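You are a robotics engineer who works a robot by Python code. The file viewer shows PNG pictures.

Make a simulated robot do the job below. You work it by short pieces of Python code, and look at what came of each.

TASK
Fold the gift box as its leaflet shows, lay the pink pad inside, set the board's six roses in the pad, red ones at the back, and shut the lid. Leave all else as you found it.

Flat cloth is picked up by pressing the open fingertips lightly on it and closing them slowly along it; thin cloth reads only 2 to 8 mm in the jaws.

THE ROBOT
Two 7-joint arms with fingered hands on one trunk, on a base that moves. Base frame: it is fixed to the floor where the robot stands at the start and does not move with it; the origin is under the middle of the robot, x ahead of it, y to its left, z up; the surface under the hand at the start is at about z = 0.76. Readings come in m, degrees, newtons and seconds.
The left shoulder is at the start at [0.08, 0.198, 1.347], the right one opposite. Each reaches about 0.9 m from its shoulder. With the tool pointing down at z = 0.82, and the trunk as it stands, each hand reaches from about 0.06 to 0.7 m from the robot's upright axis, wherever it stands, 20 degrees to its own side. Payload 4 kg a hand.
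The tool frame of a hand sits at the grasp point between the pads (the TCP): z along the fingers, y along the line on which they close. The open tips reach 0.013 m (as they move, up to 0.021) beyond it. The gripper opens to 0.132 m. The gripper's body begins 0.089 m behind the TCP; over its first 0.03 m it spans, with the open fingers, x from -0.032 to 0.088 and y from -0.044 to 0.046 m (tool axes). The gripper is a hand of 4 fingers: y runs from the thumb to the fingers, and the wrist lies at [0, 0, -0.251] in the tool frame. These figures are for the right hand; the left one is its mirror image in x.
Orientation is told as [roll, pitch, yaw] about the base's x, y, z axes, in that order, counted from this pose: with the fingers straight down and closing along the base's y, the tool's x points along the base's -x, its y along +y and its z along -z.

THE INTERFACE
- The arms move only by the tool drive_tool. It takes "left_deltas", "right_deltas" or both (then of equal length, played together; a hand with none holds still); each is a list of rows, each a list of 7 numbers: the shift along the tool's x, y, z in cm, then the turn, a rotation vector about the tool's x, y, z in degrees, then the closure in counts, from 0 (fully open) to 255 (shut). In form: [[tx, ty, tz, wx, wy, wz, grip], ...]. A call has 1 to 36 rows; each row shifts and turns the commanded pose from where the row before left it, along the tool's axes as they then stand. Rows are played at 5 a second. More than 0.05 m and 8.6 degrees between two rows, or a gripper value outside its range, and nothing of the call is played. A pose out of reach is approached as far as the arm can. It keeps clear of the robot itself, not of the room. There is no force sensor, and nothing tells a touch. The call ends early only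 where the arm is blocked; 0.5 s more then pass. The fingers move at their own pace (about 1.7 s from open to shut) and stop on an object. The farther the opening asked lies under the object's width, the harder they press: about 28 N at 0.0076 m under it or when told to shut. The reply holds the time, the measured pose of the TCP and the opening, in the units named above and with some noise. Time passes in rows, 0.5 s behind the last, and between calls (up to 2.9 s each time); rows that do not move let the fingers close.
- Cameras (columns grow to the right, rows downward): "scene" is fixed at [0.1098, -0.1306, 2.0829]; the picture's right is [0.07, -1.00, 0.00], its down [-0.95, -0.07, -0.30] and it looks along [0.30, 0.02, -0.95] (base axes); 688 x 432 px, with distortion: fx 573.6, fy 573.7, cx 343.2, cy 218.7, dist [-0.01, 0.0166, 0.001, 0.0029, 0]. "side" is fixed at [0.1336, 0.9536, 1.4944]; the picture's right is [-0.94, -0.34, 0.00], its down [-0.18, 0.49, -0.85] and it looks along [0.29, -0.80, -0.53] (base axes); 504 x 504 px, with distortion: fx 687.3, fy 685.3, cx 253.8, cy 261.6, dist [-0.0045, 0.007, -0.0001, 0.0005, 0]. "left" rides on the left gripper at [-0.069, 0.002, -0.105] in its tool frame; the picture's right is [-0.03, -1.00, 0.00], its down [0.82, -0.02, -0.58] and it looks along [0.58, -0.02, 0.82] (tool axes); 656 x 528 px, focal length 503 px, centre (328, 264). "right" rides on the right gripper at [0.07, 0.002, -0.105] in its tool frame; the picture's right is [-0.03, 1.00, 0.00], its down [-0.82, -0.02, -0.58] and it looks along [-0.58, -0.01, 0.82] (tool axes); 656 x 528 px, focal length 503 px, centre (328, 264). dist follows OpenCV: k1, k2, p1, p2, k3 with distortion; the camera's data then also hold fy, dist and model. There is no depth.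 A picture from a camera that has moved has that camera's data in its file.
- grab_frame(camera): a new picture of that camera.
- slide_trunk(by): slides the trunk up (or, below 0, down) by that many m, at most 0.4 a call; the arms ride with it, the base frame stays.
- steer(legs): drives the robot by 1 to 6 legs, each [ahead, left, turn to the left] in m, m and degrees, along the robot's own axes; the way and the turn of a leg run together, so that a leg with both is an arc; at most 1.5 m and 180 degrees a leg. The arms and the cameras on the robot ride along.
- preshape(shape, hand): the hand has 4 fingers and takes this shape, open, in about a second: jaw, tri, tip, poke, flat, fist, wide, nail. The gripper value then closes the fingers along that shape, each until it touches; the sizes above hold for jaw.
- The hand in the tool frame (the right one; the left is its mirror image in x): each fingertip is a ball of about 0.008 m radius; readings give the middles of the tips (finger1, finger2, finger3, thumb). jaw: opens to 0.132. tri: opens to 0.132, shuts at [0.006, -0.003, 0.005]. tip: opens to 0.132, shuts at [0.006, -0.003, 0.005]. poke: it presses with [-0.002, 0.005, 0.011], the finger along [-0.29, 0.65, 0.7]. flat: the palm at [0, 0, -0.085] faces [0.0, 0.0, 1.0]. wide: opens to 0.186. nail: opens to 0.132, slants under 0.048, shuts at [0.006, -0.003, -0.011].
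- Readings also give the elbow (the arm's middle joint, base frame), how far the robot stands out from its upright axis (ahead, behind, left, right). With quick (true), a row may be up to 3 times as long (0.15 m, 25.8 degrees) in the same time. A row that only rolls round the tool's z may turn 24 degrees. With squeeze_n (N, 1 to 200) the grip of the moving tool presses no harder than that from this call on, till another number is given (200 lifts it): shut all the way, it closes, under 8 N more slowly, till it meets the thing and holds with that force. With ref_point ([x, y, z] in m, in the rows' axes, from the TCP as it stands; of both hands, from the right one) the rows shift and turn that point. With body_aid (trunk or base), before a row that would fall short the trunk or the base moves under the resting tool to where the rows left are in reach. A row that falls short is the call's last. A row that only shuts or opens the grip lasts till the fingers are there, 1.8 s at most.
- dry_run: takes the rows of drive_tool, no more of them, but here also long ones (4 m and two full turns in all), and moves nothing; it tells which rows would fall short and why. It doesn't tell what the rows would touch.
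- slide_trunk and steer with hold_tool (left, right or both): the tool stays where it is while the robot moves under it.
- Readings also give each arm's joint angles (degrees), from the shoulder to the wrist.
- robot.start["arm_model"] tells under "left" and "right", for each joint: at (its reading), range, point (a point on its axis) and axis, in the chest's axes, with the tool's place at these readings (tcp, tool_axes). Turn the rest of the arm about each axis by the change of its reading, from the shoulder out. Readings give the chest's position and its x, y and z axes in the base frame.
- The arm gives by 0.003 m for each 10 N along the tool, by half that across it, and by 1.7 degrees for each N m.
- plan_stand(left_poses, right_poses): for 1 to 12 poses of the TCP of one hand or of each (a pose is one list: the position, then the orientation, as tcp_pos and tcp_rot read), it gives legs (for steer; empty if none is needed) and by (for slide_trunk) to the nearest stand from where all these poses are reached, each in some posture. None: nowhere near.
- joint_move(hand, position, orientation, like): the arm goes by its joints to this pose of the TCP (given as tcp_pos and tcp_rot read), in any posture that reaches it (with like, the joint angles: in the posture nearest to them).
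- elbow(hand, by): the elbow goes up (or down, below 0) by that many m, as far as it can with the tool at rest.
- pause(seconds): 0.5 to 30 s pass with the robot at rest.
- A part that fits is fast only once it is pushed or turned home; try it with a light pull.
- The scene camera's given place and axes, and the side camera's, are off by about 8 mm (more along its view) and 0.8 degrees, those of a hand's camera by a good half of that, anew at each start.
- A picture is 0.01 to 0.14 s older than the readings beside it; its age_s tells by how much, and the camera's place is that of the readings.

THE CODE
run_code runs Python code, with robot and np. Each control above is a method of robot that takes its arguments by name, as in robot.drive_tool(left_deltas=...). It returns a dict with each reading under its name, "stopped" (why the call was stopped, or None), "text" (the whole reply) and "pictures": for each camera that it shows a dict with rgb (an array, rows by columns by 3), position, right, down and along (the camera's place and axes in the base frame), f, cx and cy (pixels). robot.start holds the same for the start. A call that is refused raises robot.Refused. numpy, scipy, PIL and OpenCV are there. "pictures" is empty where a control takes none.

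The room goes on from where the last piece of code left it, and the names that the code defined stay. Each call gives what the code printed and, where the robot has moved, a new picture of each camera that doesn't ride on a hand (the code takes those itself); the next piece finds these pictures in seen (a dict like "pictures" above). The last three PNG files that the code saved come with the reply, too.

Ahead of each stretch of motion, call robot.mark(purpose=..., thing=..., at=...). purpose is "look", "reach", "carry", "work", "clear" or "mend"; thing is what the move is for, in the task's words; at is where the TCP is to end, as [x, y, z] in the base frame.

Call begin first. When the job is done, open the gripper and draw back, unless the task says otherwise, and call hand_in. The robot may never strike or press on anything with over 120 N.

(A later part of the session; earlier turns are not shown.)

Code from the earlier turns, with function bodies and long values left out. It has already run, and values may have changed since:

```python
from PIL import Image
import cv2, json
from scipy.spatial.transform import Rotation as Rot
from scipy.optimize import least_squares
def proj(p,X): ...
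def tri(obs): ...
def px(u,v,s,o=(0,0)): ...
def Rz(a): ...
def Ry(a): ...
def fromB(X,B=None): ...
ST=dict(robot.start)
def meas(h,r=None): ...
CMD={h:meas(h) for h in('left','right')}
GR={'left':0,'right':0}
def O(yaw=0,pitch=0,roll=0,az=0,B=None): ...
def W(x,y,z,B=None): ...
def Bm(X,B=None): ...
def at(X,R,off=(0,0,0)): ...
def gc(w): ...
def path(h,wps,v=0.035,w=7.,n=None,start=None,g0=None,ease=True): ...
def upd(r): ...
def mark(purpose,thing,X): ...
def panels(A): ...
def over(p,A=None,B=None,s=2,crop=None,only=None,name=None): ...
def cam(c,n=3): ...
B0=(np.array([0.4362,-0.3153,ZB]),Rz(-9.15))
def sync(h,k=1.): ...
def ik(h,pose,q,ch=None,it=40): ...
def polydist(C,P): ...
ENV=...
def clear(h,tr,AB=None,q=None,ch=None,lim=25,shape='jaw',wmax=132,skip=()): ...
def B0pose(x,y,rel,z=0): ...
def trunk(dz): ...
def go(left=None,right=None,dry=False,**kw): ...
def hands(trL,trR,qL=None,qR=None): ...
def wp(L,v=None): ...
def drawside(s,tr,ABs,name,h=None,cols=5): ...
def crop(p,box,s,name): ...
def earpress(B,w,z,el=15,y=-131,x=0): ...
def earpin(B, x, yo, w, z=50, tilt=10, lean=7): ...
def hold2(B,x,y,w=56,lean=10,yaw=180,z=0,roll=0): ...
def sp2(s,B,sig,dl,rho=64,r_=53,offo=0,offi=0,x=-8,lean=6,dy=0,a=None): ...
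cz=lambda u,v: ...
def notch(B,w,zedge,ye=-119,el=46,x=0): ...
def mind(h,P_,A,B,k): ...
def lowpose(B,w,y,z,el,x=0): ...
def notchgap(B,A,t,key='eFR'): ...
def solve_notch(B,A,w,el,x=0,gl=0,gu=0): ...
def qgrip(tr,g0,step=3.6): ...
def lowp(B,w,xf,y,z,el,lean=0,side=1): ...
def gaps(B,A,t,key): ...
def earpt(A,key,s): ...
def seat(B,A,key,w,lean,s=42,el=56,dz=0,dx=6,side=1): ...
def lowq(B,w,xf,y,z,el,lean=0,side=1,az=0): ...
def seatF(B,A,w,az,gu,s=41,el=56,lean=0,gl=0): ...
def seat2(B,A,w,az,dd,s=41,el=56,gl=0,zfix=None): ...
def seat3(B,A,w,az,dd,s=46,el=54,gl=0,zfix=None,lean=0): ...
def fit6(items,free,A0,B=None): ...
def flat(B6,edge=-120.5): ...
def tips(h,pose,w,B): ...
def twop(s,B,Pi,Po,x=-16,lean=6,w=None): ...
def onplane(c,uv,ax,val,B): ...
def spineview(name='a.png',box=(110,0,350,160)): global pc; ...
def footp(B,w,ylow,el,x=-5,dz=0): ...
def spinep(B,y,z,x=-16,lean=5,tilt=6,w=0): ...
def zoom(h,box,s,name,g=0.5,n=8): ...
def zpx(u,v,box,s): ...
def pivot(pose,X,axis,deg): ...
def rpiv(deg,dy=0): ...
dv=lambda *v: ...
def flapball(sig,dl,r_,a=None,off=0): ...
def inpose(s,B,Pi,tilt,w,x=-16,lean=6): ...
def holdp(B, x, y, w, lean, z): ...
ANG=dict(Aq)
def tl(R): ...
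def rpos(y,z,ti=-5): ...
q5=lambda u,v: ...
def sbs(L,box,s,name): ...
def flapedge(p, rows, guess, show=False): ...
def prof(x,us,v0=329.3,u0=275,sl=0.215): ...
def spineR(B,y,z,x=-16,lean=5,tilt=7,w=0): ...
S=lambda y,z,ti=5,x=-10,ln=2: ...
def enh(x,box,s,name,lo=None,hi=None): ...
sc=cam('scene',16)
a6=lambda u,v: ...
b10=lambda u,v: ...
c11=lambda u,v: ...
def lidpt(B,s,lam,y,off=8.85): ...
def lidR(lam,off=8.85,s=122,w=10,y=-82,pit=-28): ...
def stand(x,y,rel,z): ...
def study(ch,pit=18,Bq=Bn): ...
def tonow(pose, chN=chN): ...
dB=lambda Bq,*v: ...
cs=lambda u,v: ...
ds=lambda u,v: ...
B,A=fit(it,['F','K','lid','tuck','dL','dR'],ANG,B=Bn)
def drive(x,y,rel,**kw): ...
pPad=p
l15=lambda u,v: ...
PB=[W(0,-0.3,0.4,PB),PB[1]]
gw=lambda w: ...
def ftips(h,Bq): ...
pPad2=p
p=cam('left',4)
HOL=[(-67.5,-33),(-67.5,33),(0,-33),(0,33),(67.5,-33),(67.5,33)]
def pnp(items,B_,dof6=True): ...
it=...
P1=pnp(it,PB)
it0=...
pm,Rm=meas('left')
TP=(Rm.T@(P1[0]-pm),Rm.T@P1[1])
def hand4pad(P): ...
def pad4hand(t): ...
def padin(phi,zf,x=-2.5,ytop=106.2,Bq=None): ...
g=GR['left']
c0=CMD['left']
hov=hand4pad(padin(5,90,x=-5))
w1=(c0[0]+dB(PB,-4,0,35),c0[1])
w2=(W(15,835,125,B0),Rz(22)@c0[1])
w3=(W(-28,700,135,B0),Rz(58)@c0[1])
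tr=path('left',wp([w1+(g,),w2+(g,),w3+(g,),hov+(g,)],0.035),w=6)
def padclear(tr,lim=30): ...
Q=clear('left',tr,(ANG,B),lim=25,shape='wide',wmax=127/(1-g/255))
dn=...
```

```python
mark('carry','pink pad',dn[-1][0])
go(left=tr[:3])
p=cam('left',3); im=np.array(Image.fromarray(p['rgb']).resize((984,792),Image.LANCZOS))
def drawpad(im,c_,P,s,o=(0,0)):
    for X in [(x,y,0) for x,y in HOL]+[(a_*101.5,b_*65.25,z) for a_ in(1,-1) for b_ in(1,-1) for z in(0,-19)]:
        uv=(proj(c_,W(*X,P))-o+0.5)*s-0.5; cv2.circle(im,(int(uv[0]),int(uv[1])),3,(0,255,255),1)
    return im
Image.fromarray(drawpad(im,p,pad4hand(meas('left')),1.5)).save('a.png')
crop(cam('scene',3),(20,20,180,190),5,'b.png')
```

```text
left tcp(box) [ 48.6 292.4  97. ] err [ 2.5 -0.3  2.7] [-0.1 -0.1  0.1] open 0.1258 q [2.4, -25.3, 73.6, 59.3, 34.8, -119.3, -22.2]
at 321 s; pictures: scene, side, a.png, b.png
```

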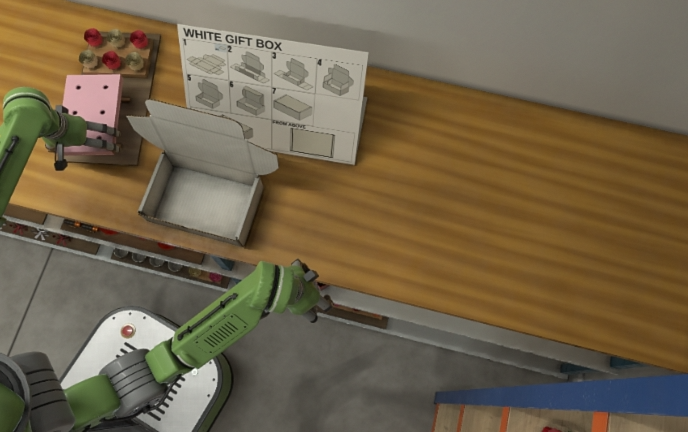

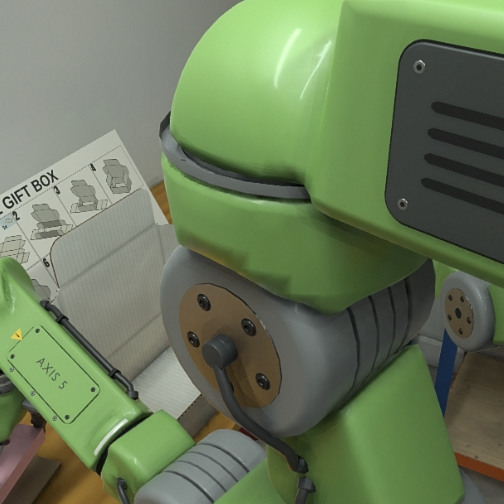

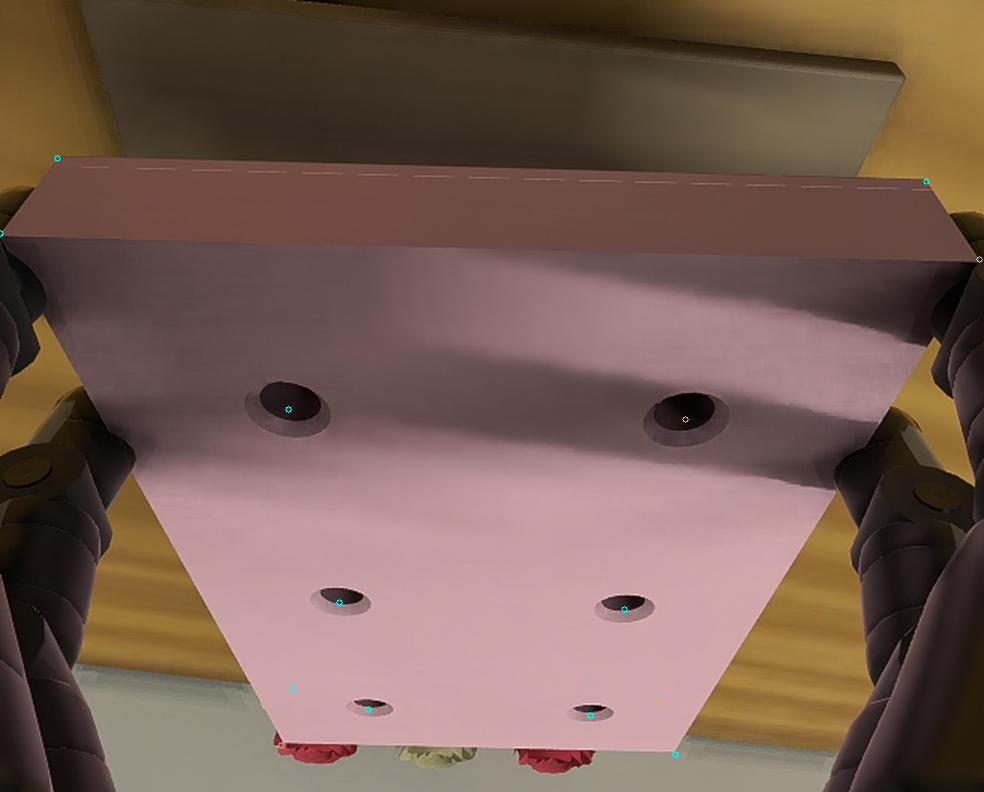

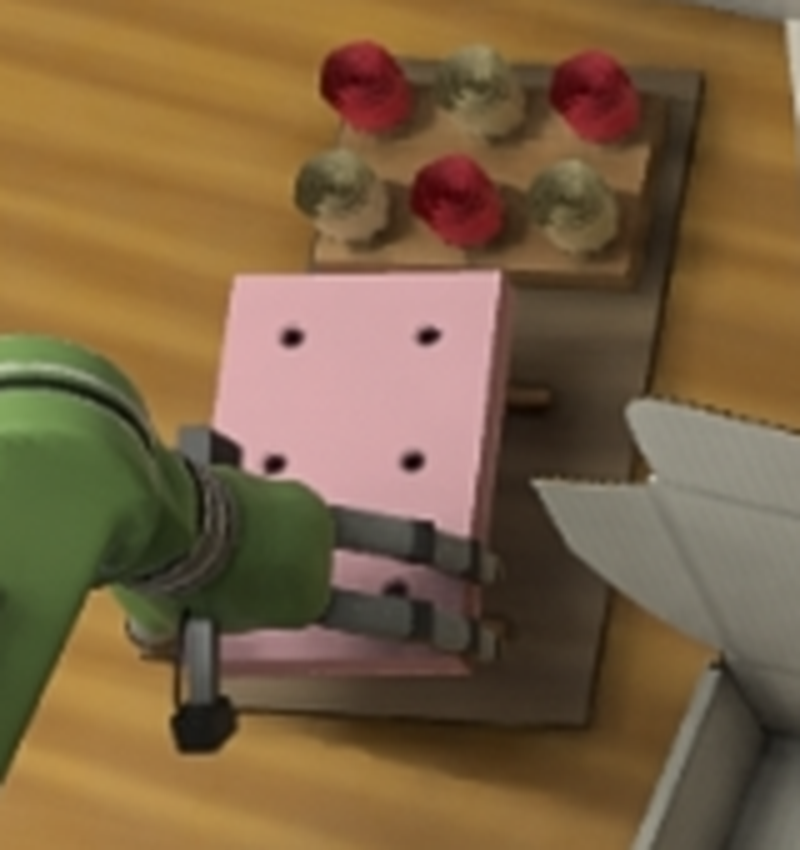

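```python
sync('left',0.7)
go(left=tr[3:])
p=cam('left',4); P=pad4hand(meas('left')); print('pad',Bm(P[0],B),Rot.from_matrix(B[1].T@P[1]).as_euler('ZYX',degrees=True).round(1))
Image.fromarray(drawpad(over(p,ANG,B,s=1.5),p,P,1.5)).save('a.png')
sc3=cam('scene',3); Image.fromarray(drawpad(over(sc3,ANG,B,s=5,crop=(110,90,310,260)),sc3,P,5,np.array((110,90)))).save('b.png')
```

```text
left tcp(box) [ -4.5 -69.5 119.7] err [-1.4 -0.2 -0.6] [ 0.2 -0.1 -0.1] open 0.1257 q [-36.9, 39.6, 42.2, 9.1, 35.0, -118.3, 90.5]
pad [ -6.4   4.9 117.4] [89.9  4.8 -0.1]
at 324 s; pictures: scene, side, a.png, b.png
```

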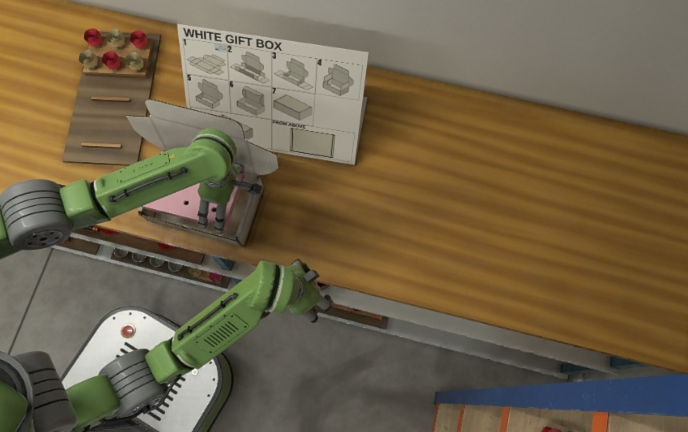

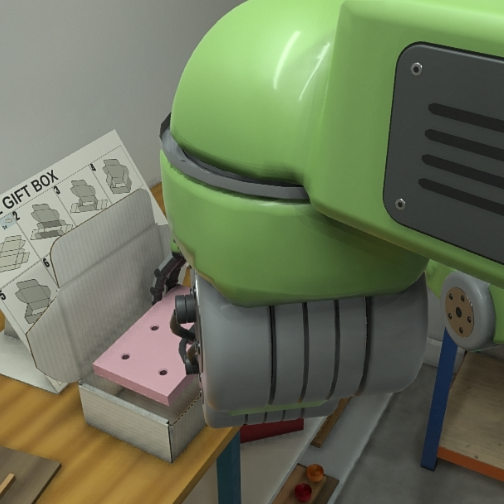

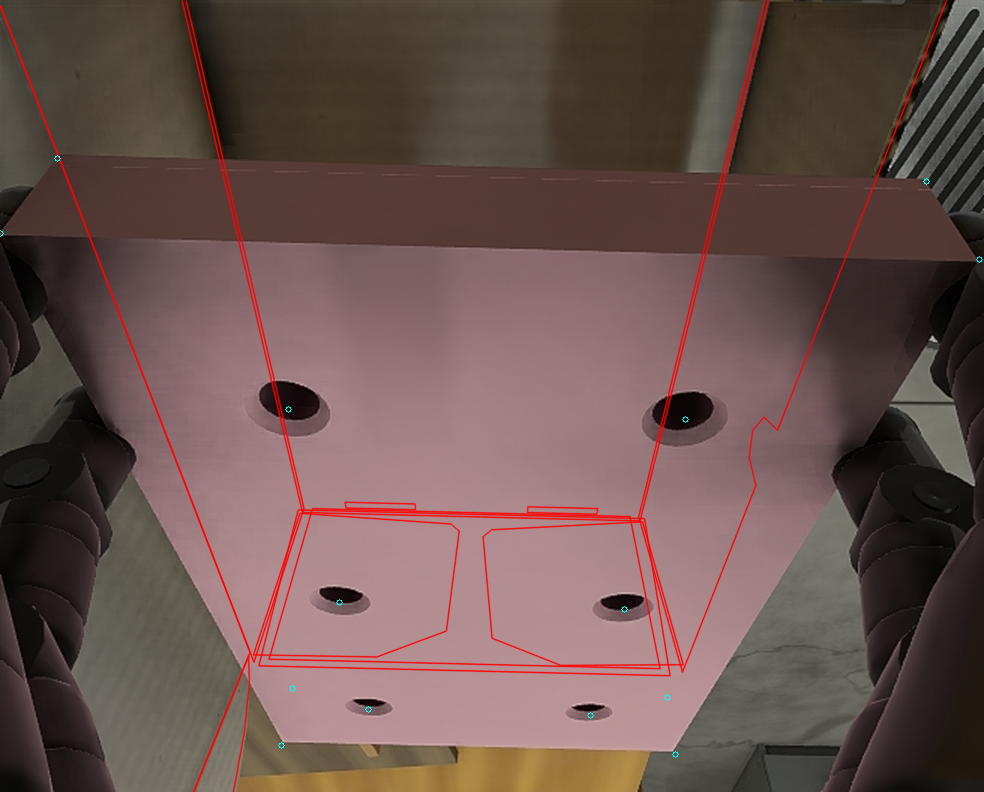

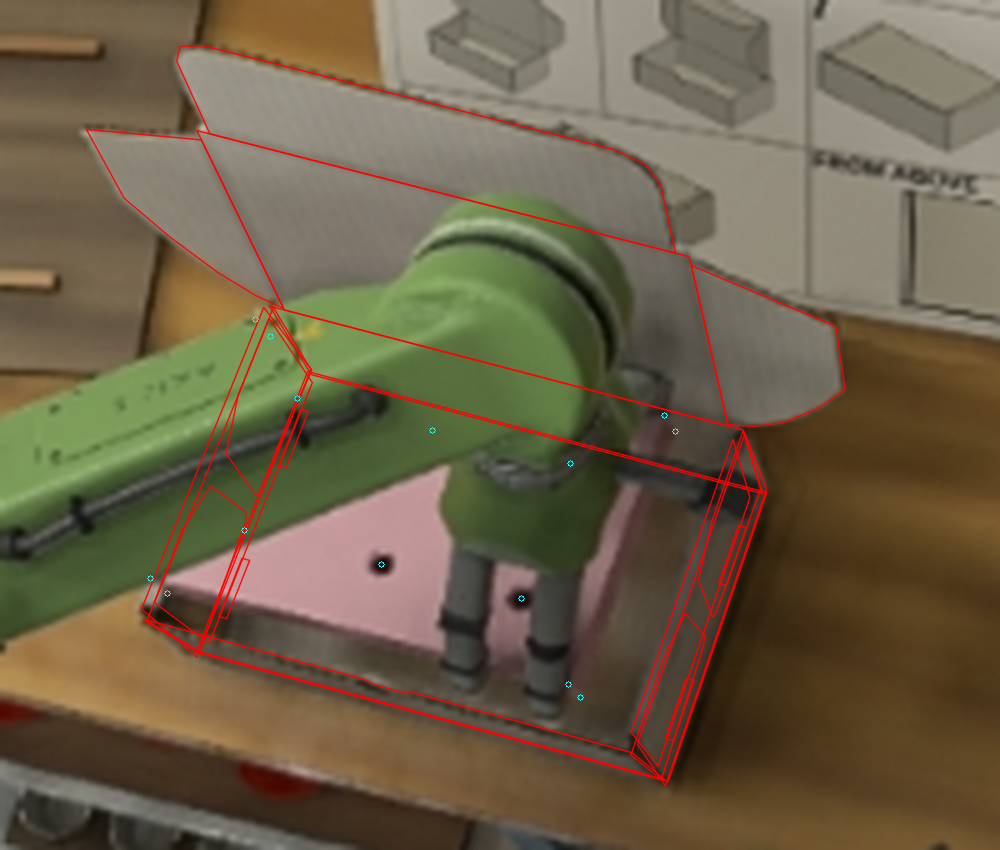

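```python
B=[W(-1.3,0,0,B),B[1]]; BX=B
sync('left')
dn=path('left',wp([hand4pad(padin(a_,z_,x=x_))+(g,) for a_,z_,x_ in [(13,55,-3.5),(21,20,-2.8),(26.3,0.3,-2.8)]],0.02),w=4)
go(left=dn)
p=cam('left',4); P=pad4hand(meas('left')); print('pad',Bm(P[0],B),Rot.from_matrix(B[1].T@P[1]).as_euler('ZYX',degrees=True).round(1),'far edge',Bm(W(101.5,0,-19,P),B)); print(ftips('left',B))
Image.fromarray(drawpad(over(p,ANG,B,s=1.5),p,P,1.5)).save('a.png')
sc3=cam('scene',3); Image.fromarray(drawpad(over(sc3,ANG,B,s=5,crop=(110,90,310,260)),sc3,P,5,np.array((110,90)))).save('b.png')
crop(cam('side',3),(60,240,240,470),4,'c.png')
```

```text
left tcp(box) [ -0.8 -53.6  91.3] err [ 0.1 -0.4 -0.4] [ 0.3 -0.1 -0. ] open 0.1254 q [-28.9, 10.5, 60.1, 27.4, 43.8, -106.7, 77.3]
pad [-2.7 14.9 62.3] [89.9 26.  -0.1] far edge [-2.5 97.8  0.6]
[[ 68.  -73.2  90.2]
 [ 67.9 -37.3  81.9]
 [-72.6 -37.6  81.1]
 [-74.9 -72.   90.5]]
at 326 s; pictures: scene, side, a.png, b.png, c.png
```

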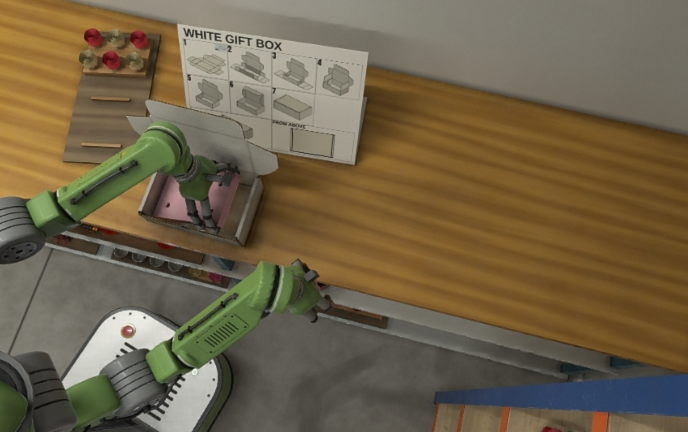

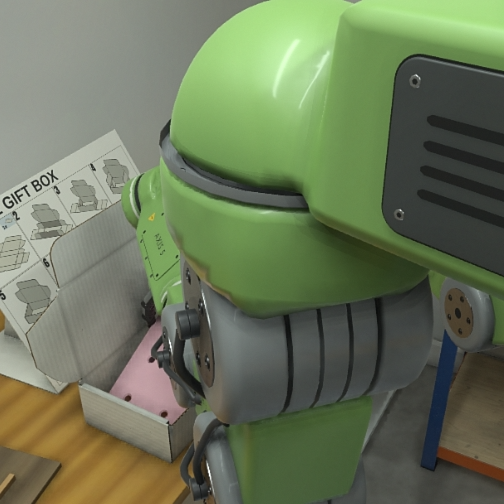

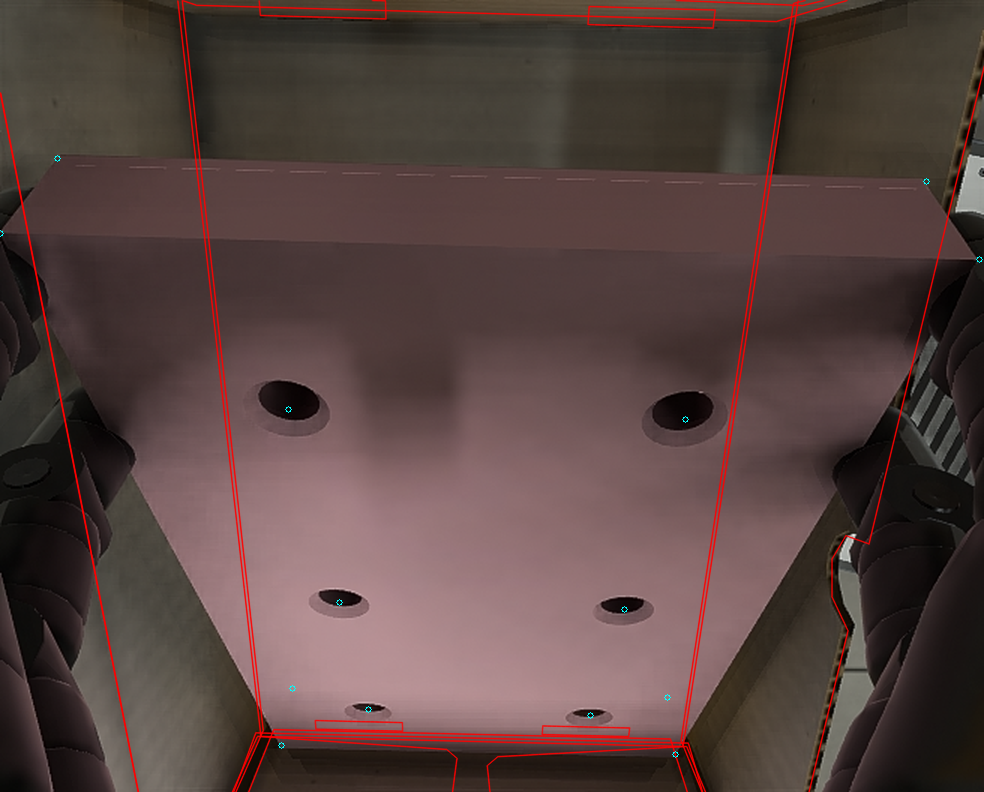

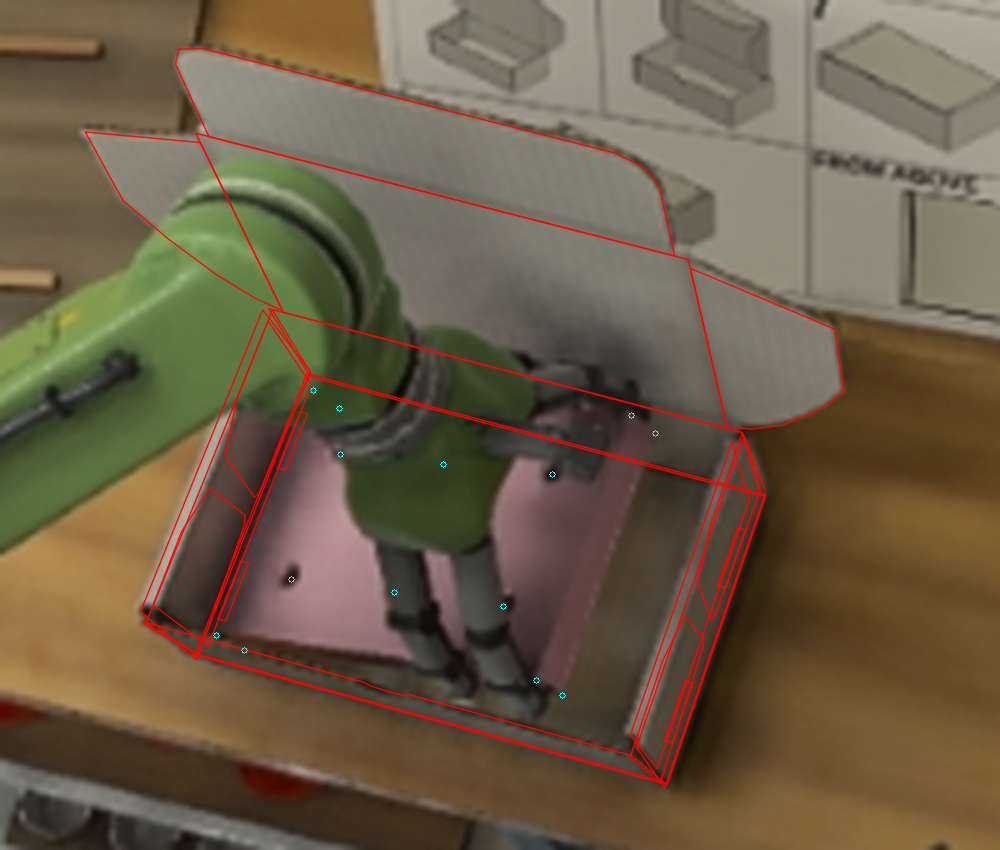

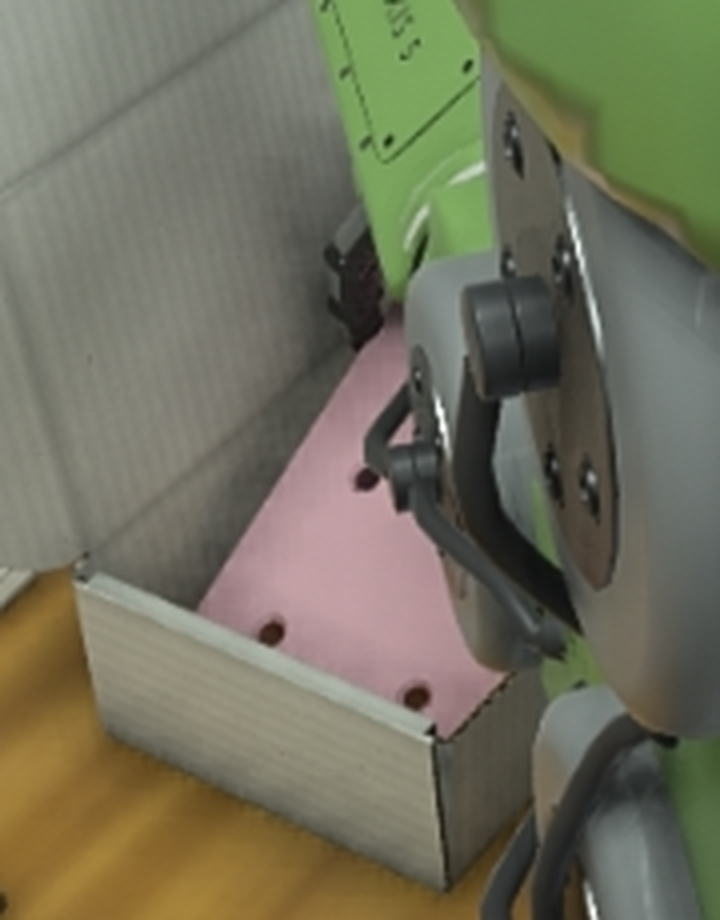

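```python
c0=CMD['left']; q1=(c0[0]+dv(-2.5,0,1),c0[1])
mark('clear','pink pad',q1[0])
go(left=[q1+(gw(137),),q1+(gw(137),)])
p=cam('left',4); print(ftips('left',B))
over(p,ANG,B,s=1.5,name='a.png')
sc3=cam('scene',3); over(sc3,ANG,B,s=5,crop=(110,90,310,260),name='b.png')
```

```text
left tcp(box) [ -3.5 -53.4  91.4] err [-0.1 -0.2 -1.3] [ 0.2 -0.2 -0.1] open 0.136 q [-29.1, 9.5, 60.9, 27.9, 43.9, -106.9, 77.6]
[[ 71.8 -71.5  92.3]
 [ 70.9 -37.1  84.1]
 [-80.6 -36.5  83.6]
 [-80.1 -71.2  92.1]]
at 328 s; pictures: scene, side, a.png, b.png
```

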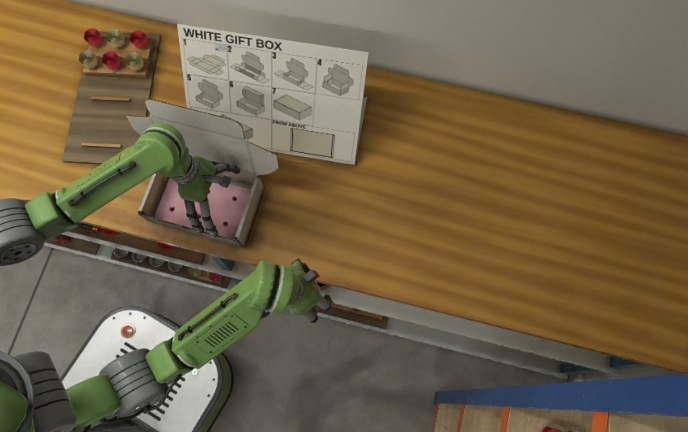

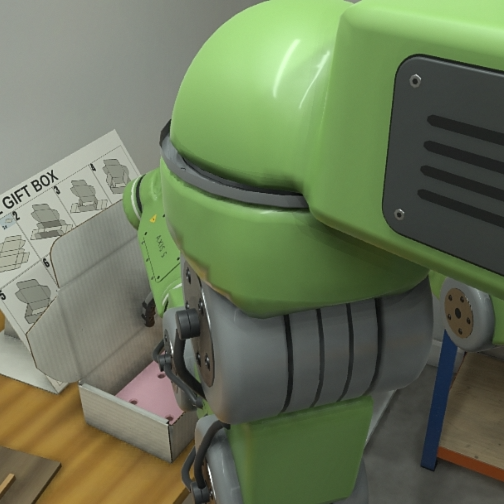

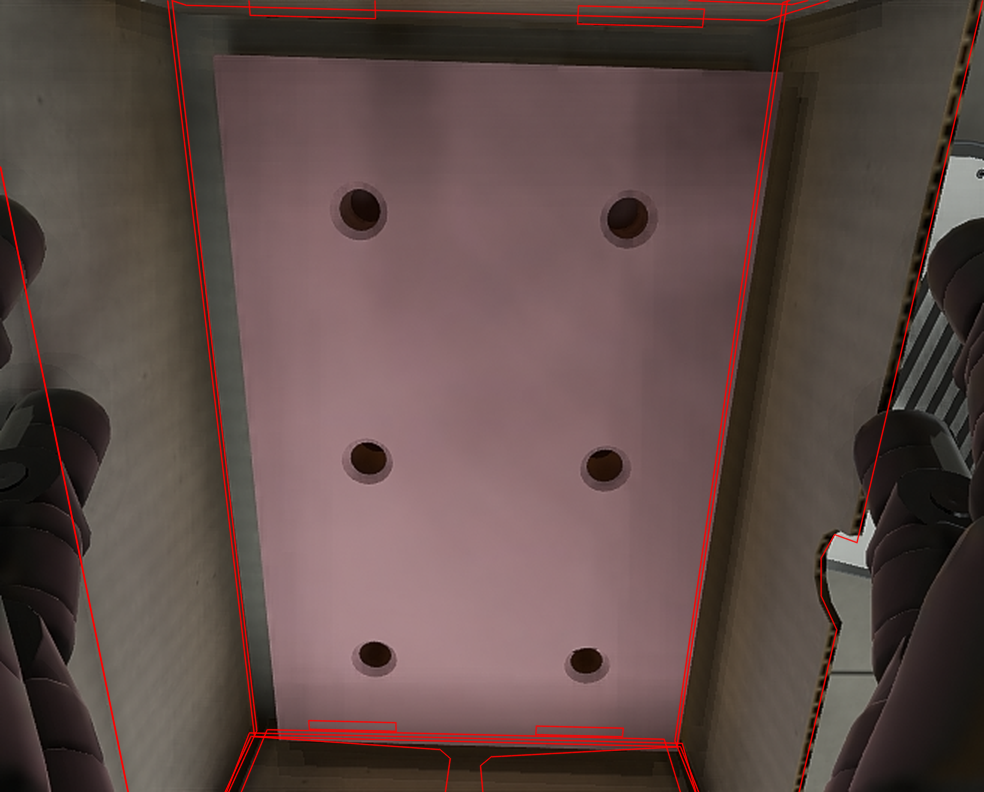

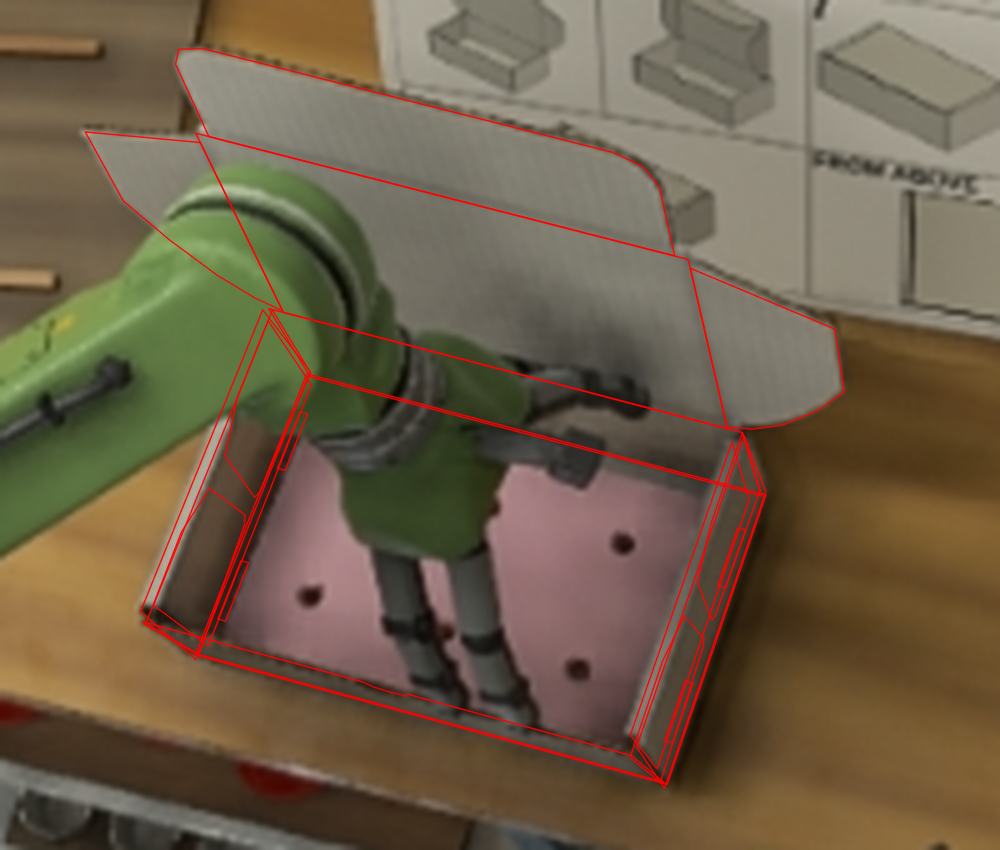

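```python
pIn=p
it=[(p,l15(*uv),h+(0,)) for uv,h in zip([(360,211),(629,219),(368,461),(605,468),(375,658),(586,664)],HOL)]+[(p,l15(782,72),(-101.5,65.25,0)),(p,l15(214,55),(-101.5,-65.25,0)),(p,l15(678,749),(101.5,65.25,0)),(p,l15(278,739),(101.5,-65.25,0))]
Pg=[W(0,0,19,B),B[1]@Rz(90)]
PI6=pnp(it,Pg); PI=pnp(it,Pg,False); print(Bm(PI[0],B),Bm(PI6[0],B),[Bm(W(x,y,0,PI),B).tolist() for x,y in HOL])
cs=lambda u,v:px(u,v,5,(110,90))
print([onplane(sc3,cs(*uv),2,19,B).round(1).tolist() for uv in [(310,596),(577,669),(623,543)]])
# roses in the first hand picture (rotated crop)
rot=lambda u,v:px(1039-u,559-v,4,(125,355))
pts={'boardFL':(rot(75,455),c11(122,570)),'boardFR':(rot(967,467),c11(812,598))}
for k,(u1,u2) in pts.items(): X,res=tri([(pPad,u1),(sc,u2)]); print(k,Bm(X,B0),res)
for k,(u1,u2) in enumerate(zip([(205,185),(550,195),(885,200),(205,62),(500,66),(798,70)],[(160,408),(415,422),(680,435),(215,172),(468,182),(725,192)])):
    X,res=tri([(pPad,rot(*u1)),(sc,c11(*u2))]); print(k,Bm(X,B0),res)
```

```text
pnp [-0.5  5.4  0.6 -0.2 -0.3 -0.3] res [0.3 0.5 0.6 0.9 0.7 1.2 1.  0.4 0.6 0.4]
pnp [-0.2  5.3  0.   0.   0.  -0.3] res [0.8 1.1 0.8 0.8 1.6 1.7 1.6 1.  0.8 1.6]
[-5.3 -0.2 19. ] [-5.4 -0.5 19.6] [[27.3, -67.9, 19.0], [-38.7, -67.6, 19.0], [27.7, -0.4, 19.0], [-38.3, -0.1, 19.0], [28.0, 67.1, 19.0], [-38.0, 67.4, 19.0]]
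[[-37.6, 69.6, 19.0], [-37.9, -66.1, 19.0], [28.0, -66.7, 19.0]]
boardFL [259.1 990.5  23.1] [array([0.2, 0.1]), array([0.1, 0. ])]
boardFR [292.4 829.9  22. ] [array([0.1, 0.1]), array([0., 0.])]
0 [280.6 970.2  66.3] [array([-0.4, -0.4]), array([-0.1, -0.1])]
1 [291.5 911.3  65.9] [array([0.2, 0.2]), array([0.1, 0.1])]
2 [304.9 852.9  64.1] [array([-0.8, -1. ]), array([-0.3, -0.3])]
3 [344.4 984.3  63.7] [array([-0.9, -0.8]), array([-0.4, -0.2])]
4 [357.1 926.5  62.9] [array([-1., -1.]), array([-0.4, -0.3])]
5 [370.  867.8  62. ] [array([-1.2, -1.3]), array([-0.5, -0.4])]
at 328 s; pictures: none, as the robot has not moved
```

```python
crop(sc3,(40,230,280,432),4,'a.png')
for z in (-760,-600,-500): print(z,[onplane(sc3,uv,2,z,B0).round(0)[:2].tolist() for uv in [(113,305),(125,305),(225,352)]])
ROS=np.array([(282,972),(293.5,913),(305.5,854),(344.5,984.5),(356.5,925.5),(369,866.5)],float)
BD=B0pose(0,0,11.6)
def rosepose(xy,z,pit,az=11.5): return at(W(xy[0],xy[1],z,B0),O(yaw=180,pitch=-pit,az=az,B=B0),(0,0,5))
for st in [(-425,760,-15,1.22),(-425,760,-15,1.25),(-430,745,-20,1.23)]:
    ch=stand(*st); print(st); q=np.array([10,20,40,40,25,-95,-50.])
    for nm,P_ in [('r5',rosepose(ROS[5],49,18)),('r4',rosepose(ROS[4],49,15)),('r3',rosepose(ROS[3],49,18))]+[(f'h{x},{y}',at(W(x,y,z,B),O(yaw=180,pitch=-15,B=B),(0,0,5))) for x,y,z in [(-38,67,46),(-38,67,120),(28,-68,46),(-38,-68,46),(-38,-68,120)]]+[('via',rosepose((20,760),125,15,5))]:
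        q1,e_,_=ik('left',P_,q,ch,80); print(' ',nm,round(e_,1),q1.round(0))
```

```text
-760 [[-251.0, 1031.0], [-240.0, 988.0], [-307.0, 583.0]]
-600 [[-258.0, 961.0], [-248.0, 922.0], [-311.0, 548.0]]
-500 [[-263.0, 918.0], [-254.0, 881.0], [-313.0, 526.0]]
(-425, 760, -15, 1.22)
  r5 0.0 [  7.  45.  24.  23.  20. -90. -43.]
  r4 0.1 [ 13.  42.  28.  24.  25. -95. -48.]
  r3 0.0 [ 19.  33.  34.  31.  27. -96. -53.]
  h-38,67 0.0 [ -41.  -33.   77.   66.   33. -127.    7.]
  h-38,67 0.0 [ -41.  -29.   80.   71.   48. -149.   20.]
  h28,-68 0.0 [ -44.    9.   56.   38.   27. -118.    5.]
  h-38,-68 0.0 [ -51.   -1.   64.   42.   29. -123.   14.]
  h-38,-68 0.0 [ -51.    1.   74.   39.   36. -135.   20.]
  via 0.0 [ -20.  -37.   80.   82.   51. -149.    6.]
(-425, 760, -15, 1.25)
  r5 0.0 [  7.  47.  19.  21.  18. -84. -45.]
  r4 0.0 [ 13.  44.  23.  23.  23. -89. -50.]
  r3 0.0 [ 19.  34.  30.  30.  24. -91. -55.]
  h-38,67 0.0 [ -41.  -31.   72.   67.   29. -121.    4.]
  h-38,67 0.0 [ -41.  -31.   80.   68.   40. -138.   13.]
  h28,-68 0.0 [ -44.   10.   52.   38.   24. -112.    3.]
  h-38,-68 0.0 [ -51.   -0.   59.   43.   26. -117.   12.]
  h-38,-68 0.0 [ -51.   -0.   70.   41.   33. -130.   18.]
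  via 0.0 [ -20.  -41.   80.   80.   42. -138.   -2.]
(-430, 745, -20, 1.23)
  r5 0.0 [ 15.  40.  28.  26.  22. -91. -46.]
  r4 0.0 [ 21.  38.  30.  26.  26. -96. -50.]
  r3 0.1 [ 27.  30.  35.  33.  27. -96. -56.]
  h-38,67 0.0 [ -35.  -39.   76.   72.   32. -125.    5.]
  h-38,67 0.0 [ -35.  -36.   80.   77.   47. -147.   18.]
  h28,-68 0.0 [ -38.    1.   60.   43.   28. -119.    5.]
  h-38,-68 0.0 [ -46.   -9.   67.   48.   29. -123.   14.]
  h-38,-68 0.0 [ -46.   -8.   78.   44.   37. -136.   20.]
  via 0.0 [ -12.  -44.   80.   87.   48. -145.    0.]
at 328 s; pictures: a.png
```

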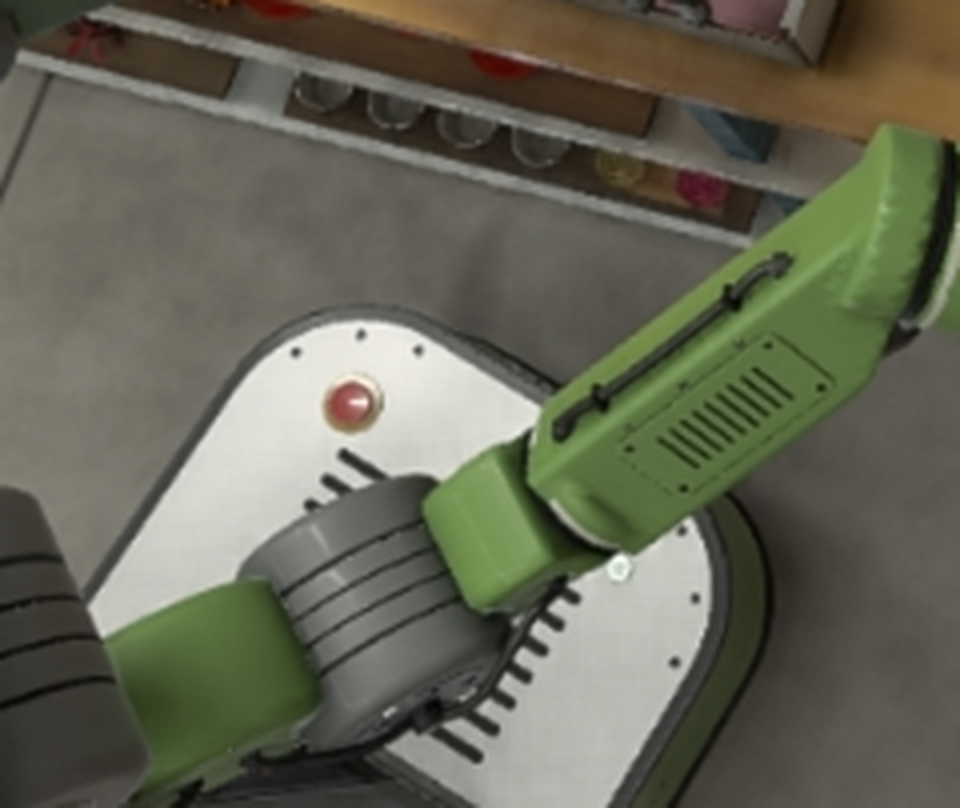

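```python
def back(P,d): return (P[0]-P[1][:,2]*d/1000,P[1])
G1=rosepose(ROS[1],49,17); pre=back(G1,48); STN2=(-425,760,-15)
shift=dB(B0,STN2[0]+496.7,0,-28)
r=robot.preshape(shape='jaw',hand='left'); upd(r); GR['left']=0.; sync('left')
c0=CMD['left']
tr=path('left',wp([(c0[0]+dv(-12,8,32),c0[1],gc(115)),(W(5,690,135,B0),O(yaw=180,pitch=-8,az=55,B=B0),gc(70)),(W(75,820,140,B0),O(yaw=180,pitch=-12,az=25,B=B0),gc(45)),(pre[0]-shift,pre[1],gc(42))],0.04),w=7)
print(len(tr)); Q=clear('left',tr,(ANG,B),lim=25); print(Q[::3].round(0)); r=go(left=tr,dry=True)
```

```text
19
left maxerr 0.0 at 6 margins [ 78.  51.  17.  26. 116.  26.  90.] end [  11.   14.   46.   49.   33. -113.  -38.] maxstep 11.0
   {'dL/fing': (6, 11), 'lid/tip': (12, 0), 'lid/fing': (13, 0), 'F/tip': (15, 0), 'dL/tip': (17, 11), 'K/tip': (21, 0)}
[[ -29.    9.   63.   28.   45. -109.   79.]
 [ -28.    2.   72.   29.   48. -120.   79.]
 [ -25.   -3.   77.   32.   46. -134.   64.]
 [ -18.  -13.   78.   44.   43. -138.   40.]
 [  -6.  -13.   71.   56.   41. -135.    6.]
 [   4.   -2.   59.   56.   38. -126.  -20.]
 [  11.   14.   46.   49.   33. -113.  -38.]]
dry 19 every row is in reach
left fingertips at the last pose, as now bent (base frame): [[0.773, 0.476, 0.881], [0.807, 0.478, 0.892], [0.801, 0.626, 0.892], [0.767, 0.624, 0.881]]
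at 328 s; pictures: scene, side
```

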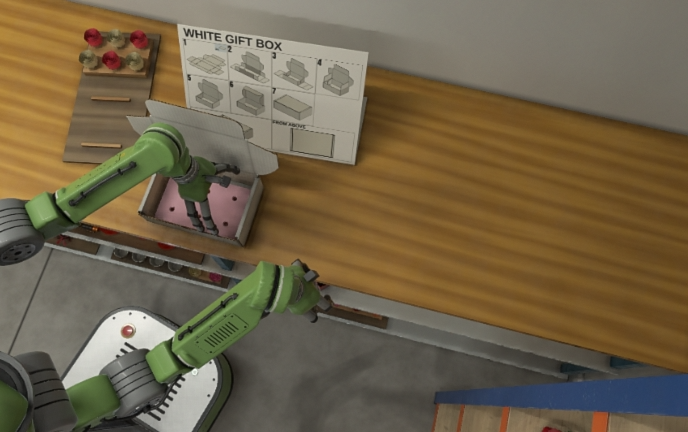

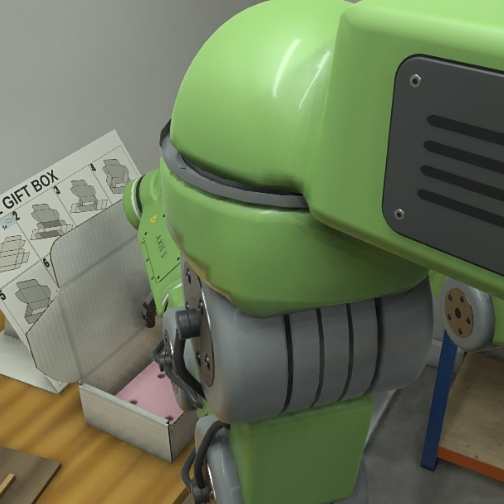

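```python
tr=path('left',wp([(c0[0]+dv(-12,8,32),c0[1],gc(115)),(W(-8,700,135,B0),O(yaw=180,pitch=-8,az=52,B=B0),gc(65)),(W(62,835,140,B0),O(yaw=180,pitch=-10,az=22,B=B0),gc(42)),(pre[0]-shift,pre[1],gc(42))],0.04),w=7)
Q=clear('left',tr,(ANG,B),lim=25)
mark('reach','red rose (front middle of the board)',pre[0])
go(left=tr)
drive(*STN2); trunk(-0.028); sync('left'); print(Bm(CMD['left'][0],B0),Bm(pre[0],B0),ST['chest position'])
p=cam('left',8); pR1=p; crop(p,(0,0,656,528),1.5,'a.png')
```

```text
left maxerr 0.0 at 11 margins [ 78.  46.  15.  26. 116.  24.  90.] end [  11.   15.   44.   50.   33. -114.  -37.] maxstep 12.0
   {'lid/tip': (12, 0), 'lid/fing': (13, 0), 'F/tip': (16, 0), 'K/tip': (22, 0)}
left tcp(box) [200.3 343.5 128.6] err [-0.4  0.3  0.9] [-0. -0. -0.] open 0.0418 q [11.1, 12.7, 49.0, 46.4, 32.0, -111.8, -38.8]
leg [0.069 0.018] stopped None now B0 [-426.   763.7] -15.0
left tcp(box) [271.9 342.7 101. ] err [-1.8 -1.3  0.5] [-0.1 -0.  -0. ] open 0.0418 q [11.0, 12.8, 48.7, 46.7, 32.0, -111.8, -38.7]
right tcp(box) [ -80.9 -315.5   85.5] err [-1.   0.6  1. ] [ 0.1 -0.1  0. ] open 0.0503 q [28.7, -25.2, 67.7, 70.7, 42.8, -121.7, -51.7]
[277.7 908.  101. ] [278.3 909.9  99.7] [0.1375, 0.5033, 1.2552]
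at 336 s; pictures: scene, side, a.png
```

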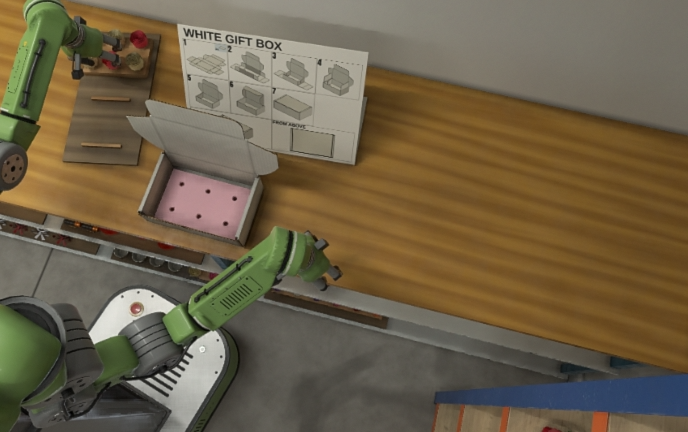

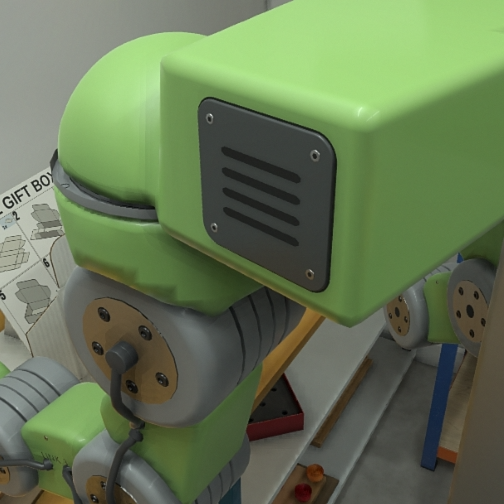

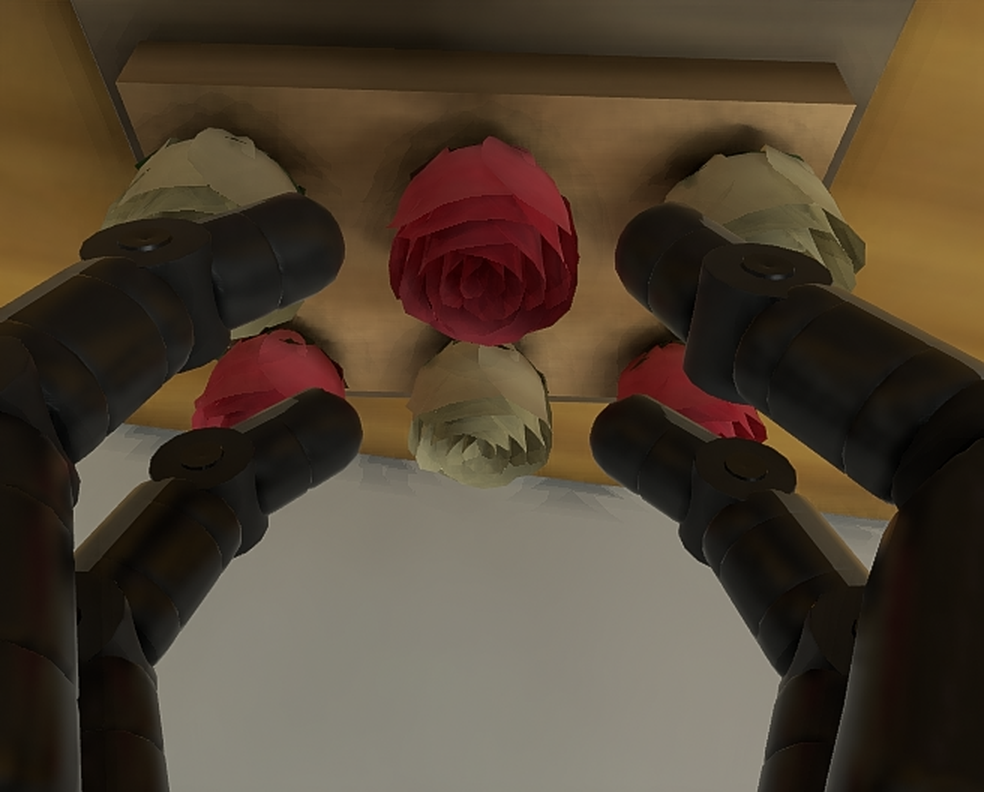

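```python
for uv in [(856,104),(117,82),(345,393),(618,399)]: print(onplane(p,l15(*uv),2,22.5,B0).round(1),end=' ')
print()
X,res=tri([(p,l15(484,280)),(pPad,rot(550,200)),(sc,c11(415,422))]); print(Bm(X,B0),res)
X,res=tri([(p,l15(484,456)),(pPad,rot(500,70)),(sc,c11(468,182))]); print(Bm(X,B0),res)
def redmask(c_,box):
    im=c_['rgb'].astype(float); m=(im[...,0]>1.75*im[...,1]+2)&(im[...,2]>0.75*im[...,1]); M=np.zeros_like(m); M[box[1]:box[3],box[0]:box[2]]=True; m=(m&M).astype('uint8')
    m=cv2.morphologyEx(m,cv2.MORPH_CLOSE,np.ones((5,5))); n,lab,st,_=cv2.connectedComponentsWithStats(m); k=1+st[1:,4].argmax(); return (lab==k).astype('uint8')
def contour(m): return max(cv2.findContours(m,cv2.RETR_EXTERNAL,cv2.CHAIN_APPROX_NONE)[0],key=len)[:,0,:].astype(float)
th=np.radians(np.arange(0,360,10)); DIR=np.c_[np.cos(th),np.sin(th)]
sup=lambda P_:(P_@DIR.T).max(0)
views=[(p,contour(redmask(p,(240,70,400,240)))),(pPad,contour(redmask(pPad,(215,380,290,457))))]
ZS=np.array([27,32,38,45,52,58,63.])
def rosepts(xy,rs): return np.array([W(xy[0]+r_*np.cos(a),xy[1]+r_*np.sin(a),z,B0) for z,r_ in zip(ZS,rs) for a in th])
r0=np.array([11,16,19,20.3,20.5,19.5,14.])
def f(x): return np.r_[np.concatenate([sup(proj(c_,rosepts(x[:2],x[2:])))-sup(C_)-0.5 for c_,C_ in views]),0.7*(x[2:]-r0)]
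s_=least_squares(f,np.r_[ROS[1],r0],loss='soft_l1',f_scale=2); print(s_.x.round(1),np.abs(s_.fun).max().round(1),s_.fun.std().round(1))
im=np.array(Image.fromarray(p['rgb']).resize((984,792),Image.LANCZOS))
for xy in [s_.x[:2]]+[ROS[i] for i in (0,2,3,4,5)]:
    uv=(proj(p,rosepts(xy,s_.x[2:]))+0.5)*1.5-0.5; cv2.polylines(im,[cv2.convexHull(uv.astype('int32'))],True,(0,255,255),1)
Image.fromarray(im).save('a.png'); RP=s_.x[2:].copy(); X1=s_.x[:2].copy()
```

```text
[259.2 989.7  22.5] [291.5 826.9  22.5] [393.8 884.3  22.5] [375.2 975.5  22.5] 
[291.8 911.5  65.1] [array([-0.4, -0. ]), array([0.6, 0.5]), array([0.2, 0.1])]
[357.5 926.2  63.1] [array([ 1.3, -3.1]), array([-1.4,  0.4]), array([-0.3, -0.4])]
[298.8 913.   13.3  18.5  19.   21.1  20.5  20.5  13.4] 3.4 1.3
at 336 s; pictures: a.png
```

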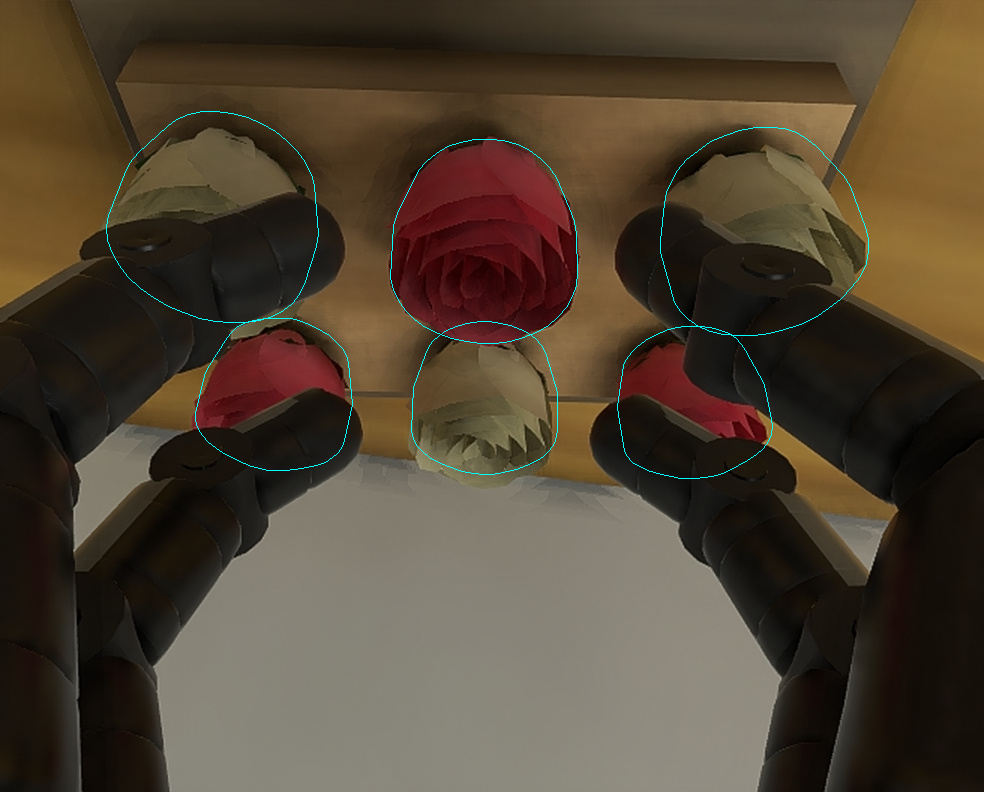

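```python
ex=np.array([np.cos(np.radians(11.3)),np.sin(np.radians(11.3))]); ey=np.array([-ex[1],ex[0]])
ROS=np.array([np.array([298.6,912.9])+64*i*ex+60.3*j*ey for i in(0,1) for j in(1,0,-1)]); print(ROS.round(1))
G1=rosepose(ROS[1],49,17)
tr=path('left',wp([(G1[0]+dB(B0,-2,0,26),G1[1],gc(42)),G1+(gc(42),)],0.016))
go(left=tr); print(ftips('left',B0)[:,:2].mean(0),ftips('left',B0)[:,2])
pa=cam('left',3)
go(left=[CMD['left']+(gc(16),)],squeeze_n=8); print(ST['left_fingertips'])
pb=cam('left',3); crop(pa,(0,0,656,528),1.5,'a.png'); crop(pb,(0,0,656,528),1.5,'b.png')
```

```text
[[286.8 972. ]
 [298.6 912.9]
 [310.4 853.8]
 [349.5 984.6]
 [361.4 925.4]
 [373.2 866.3]]
left tcp(box) [291.5 349.   57.3] err [0.3 1.3 3.5] [-0.2 -0.5 -0.1] open 0.0416 q [11.8, 18.7, 39.6, 42.3, 27.0, -100.9, -44.1]
[298.825 914.375] [48.  57.8 57.2 47.1]
left tcp(box) [291.9 348.8  54.9] err [0.7 1.1 1.1] [ 0.1 -0.3 -0. ] open 0.0297 q [11.7, 18.6, 39.6, 42.4, 26.8, -100.8, -44.0]
[[-0.0179, 0.022, 0.0053], [0.0186, 0.0213, 0.0042], [0.0182, -0.0222, 0.0051], [-0.0185, -0.0218, 0.0051]]
at 338 s; pictures: scene, side, a.png, b.png
```

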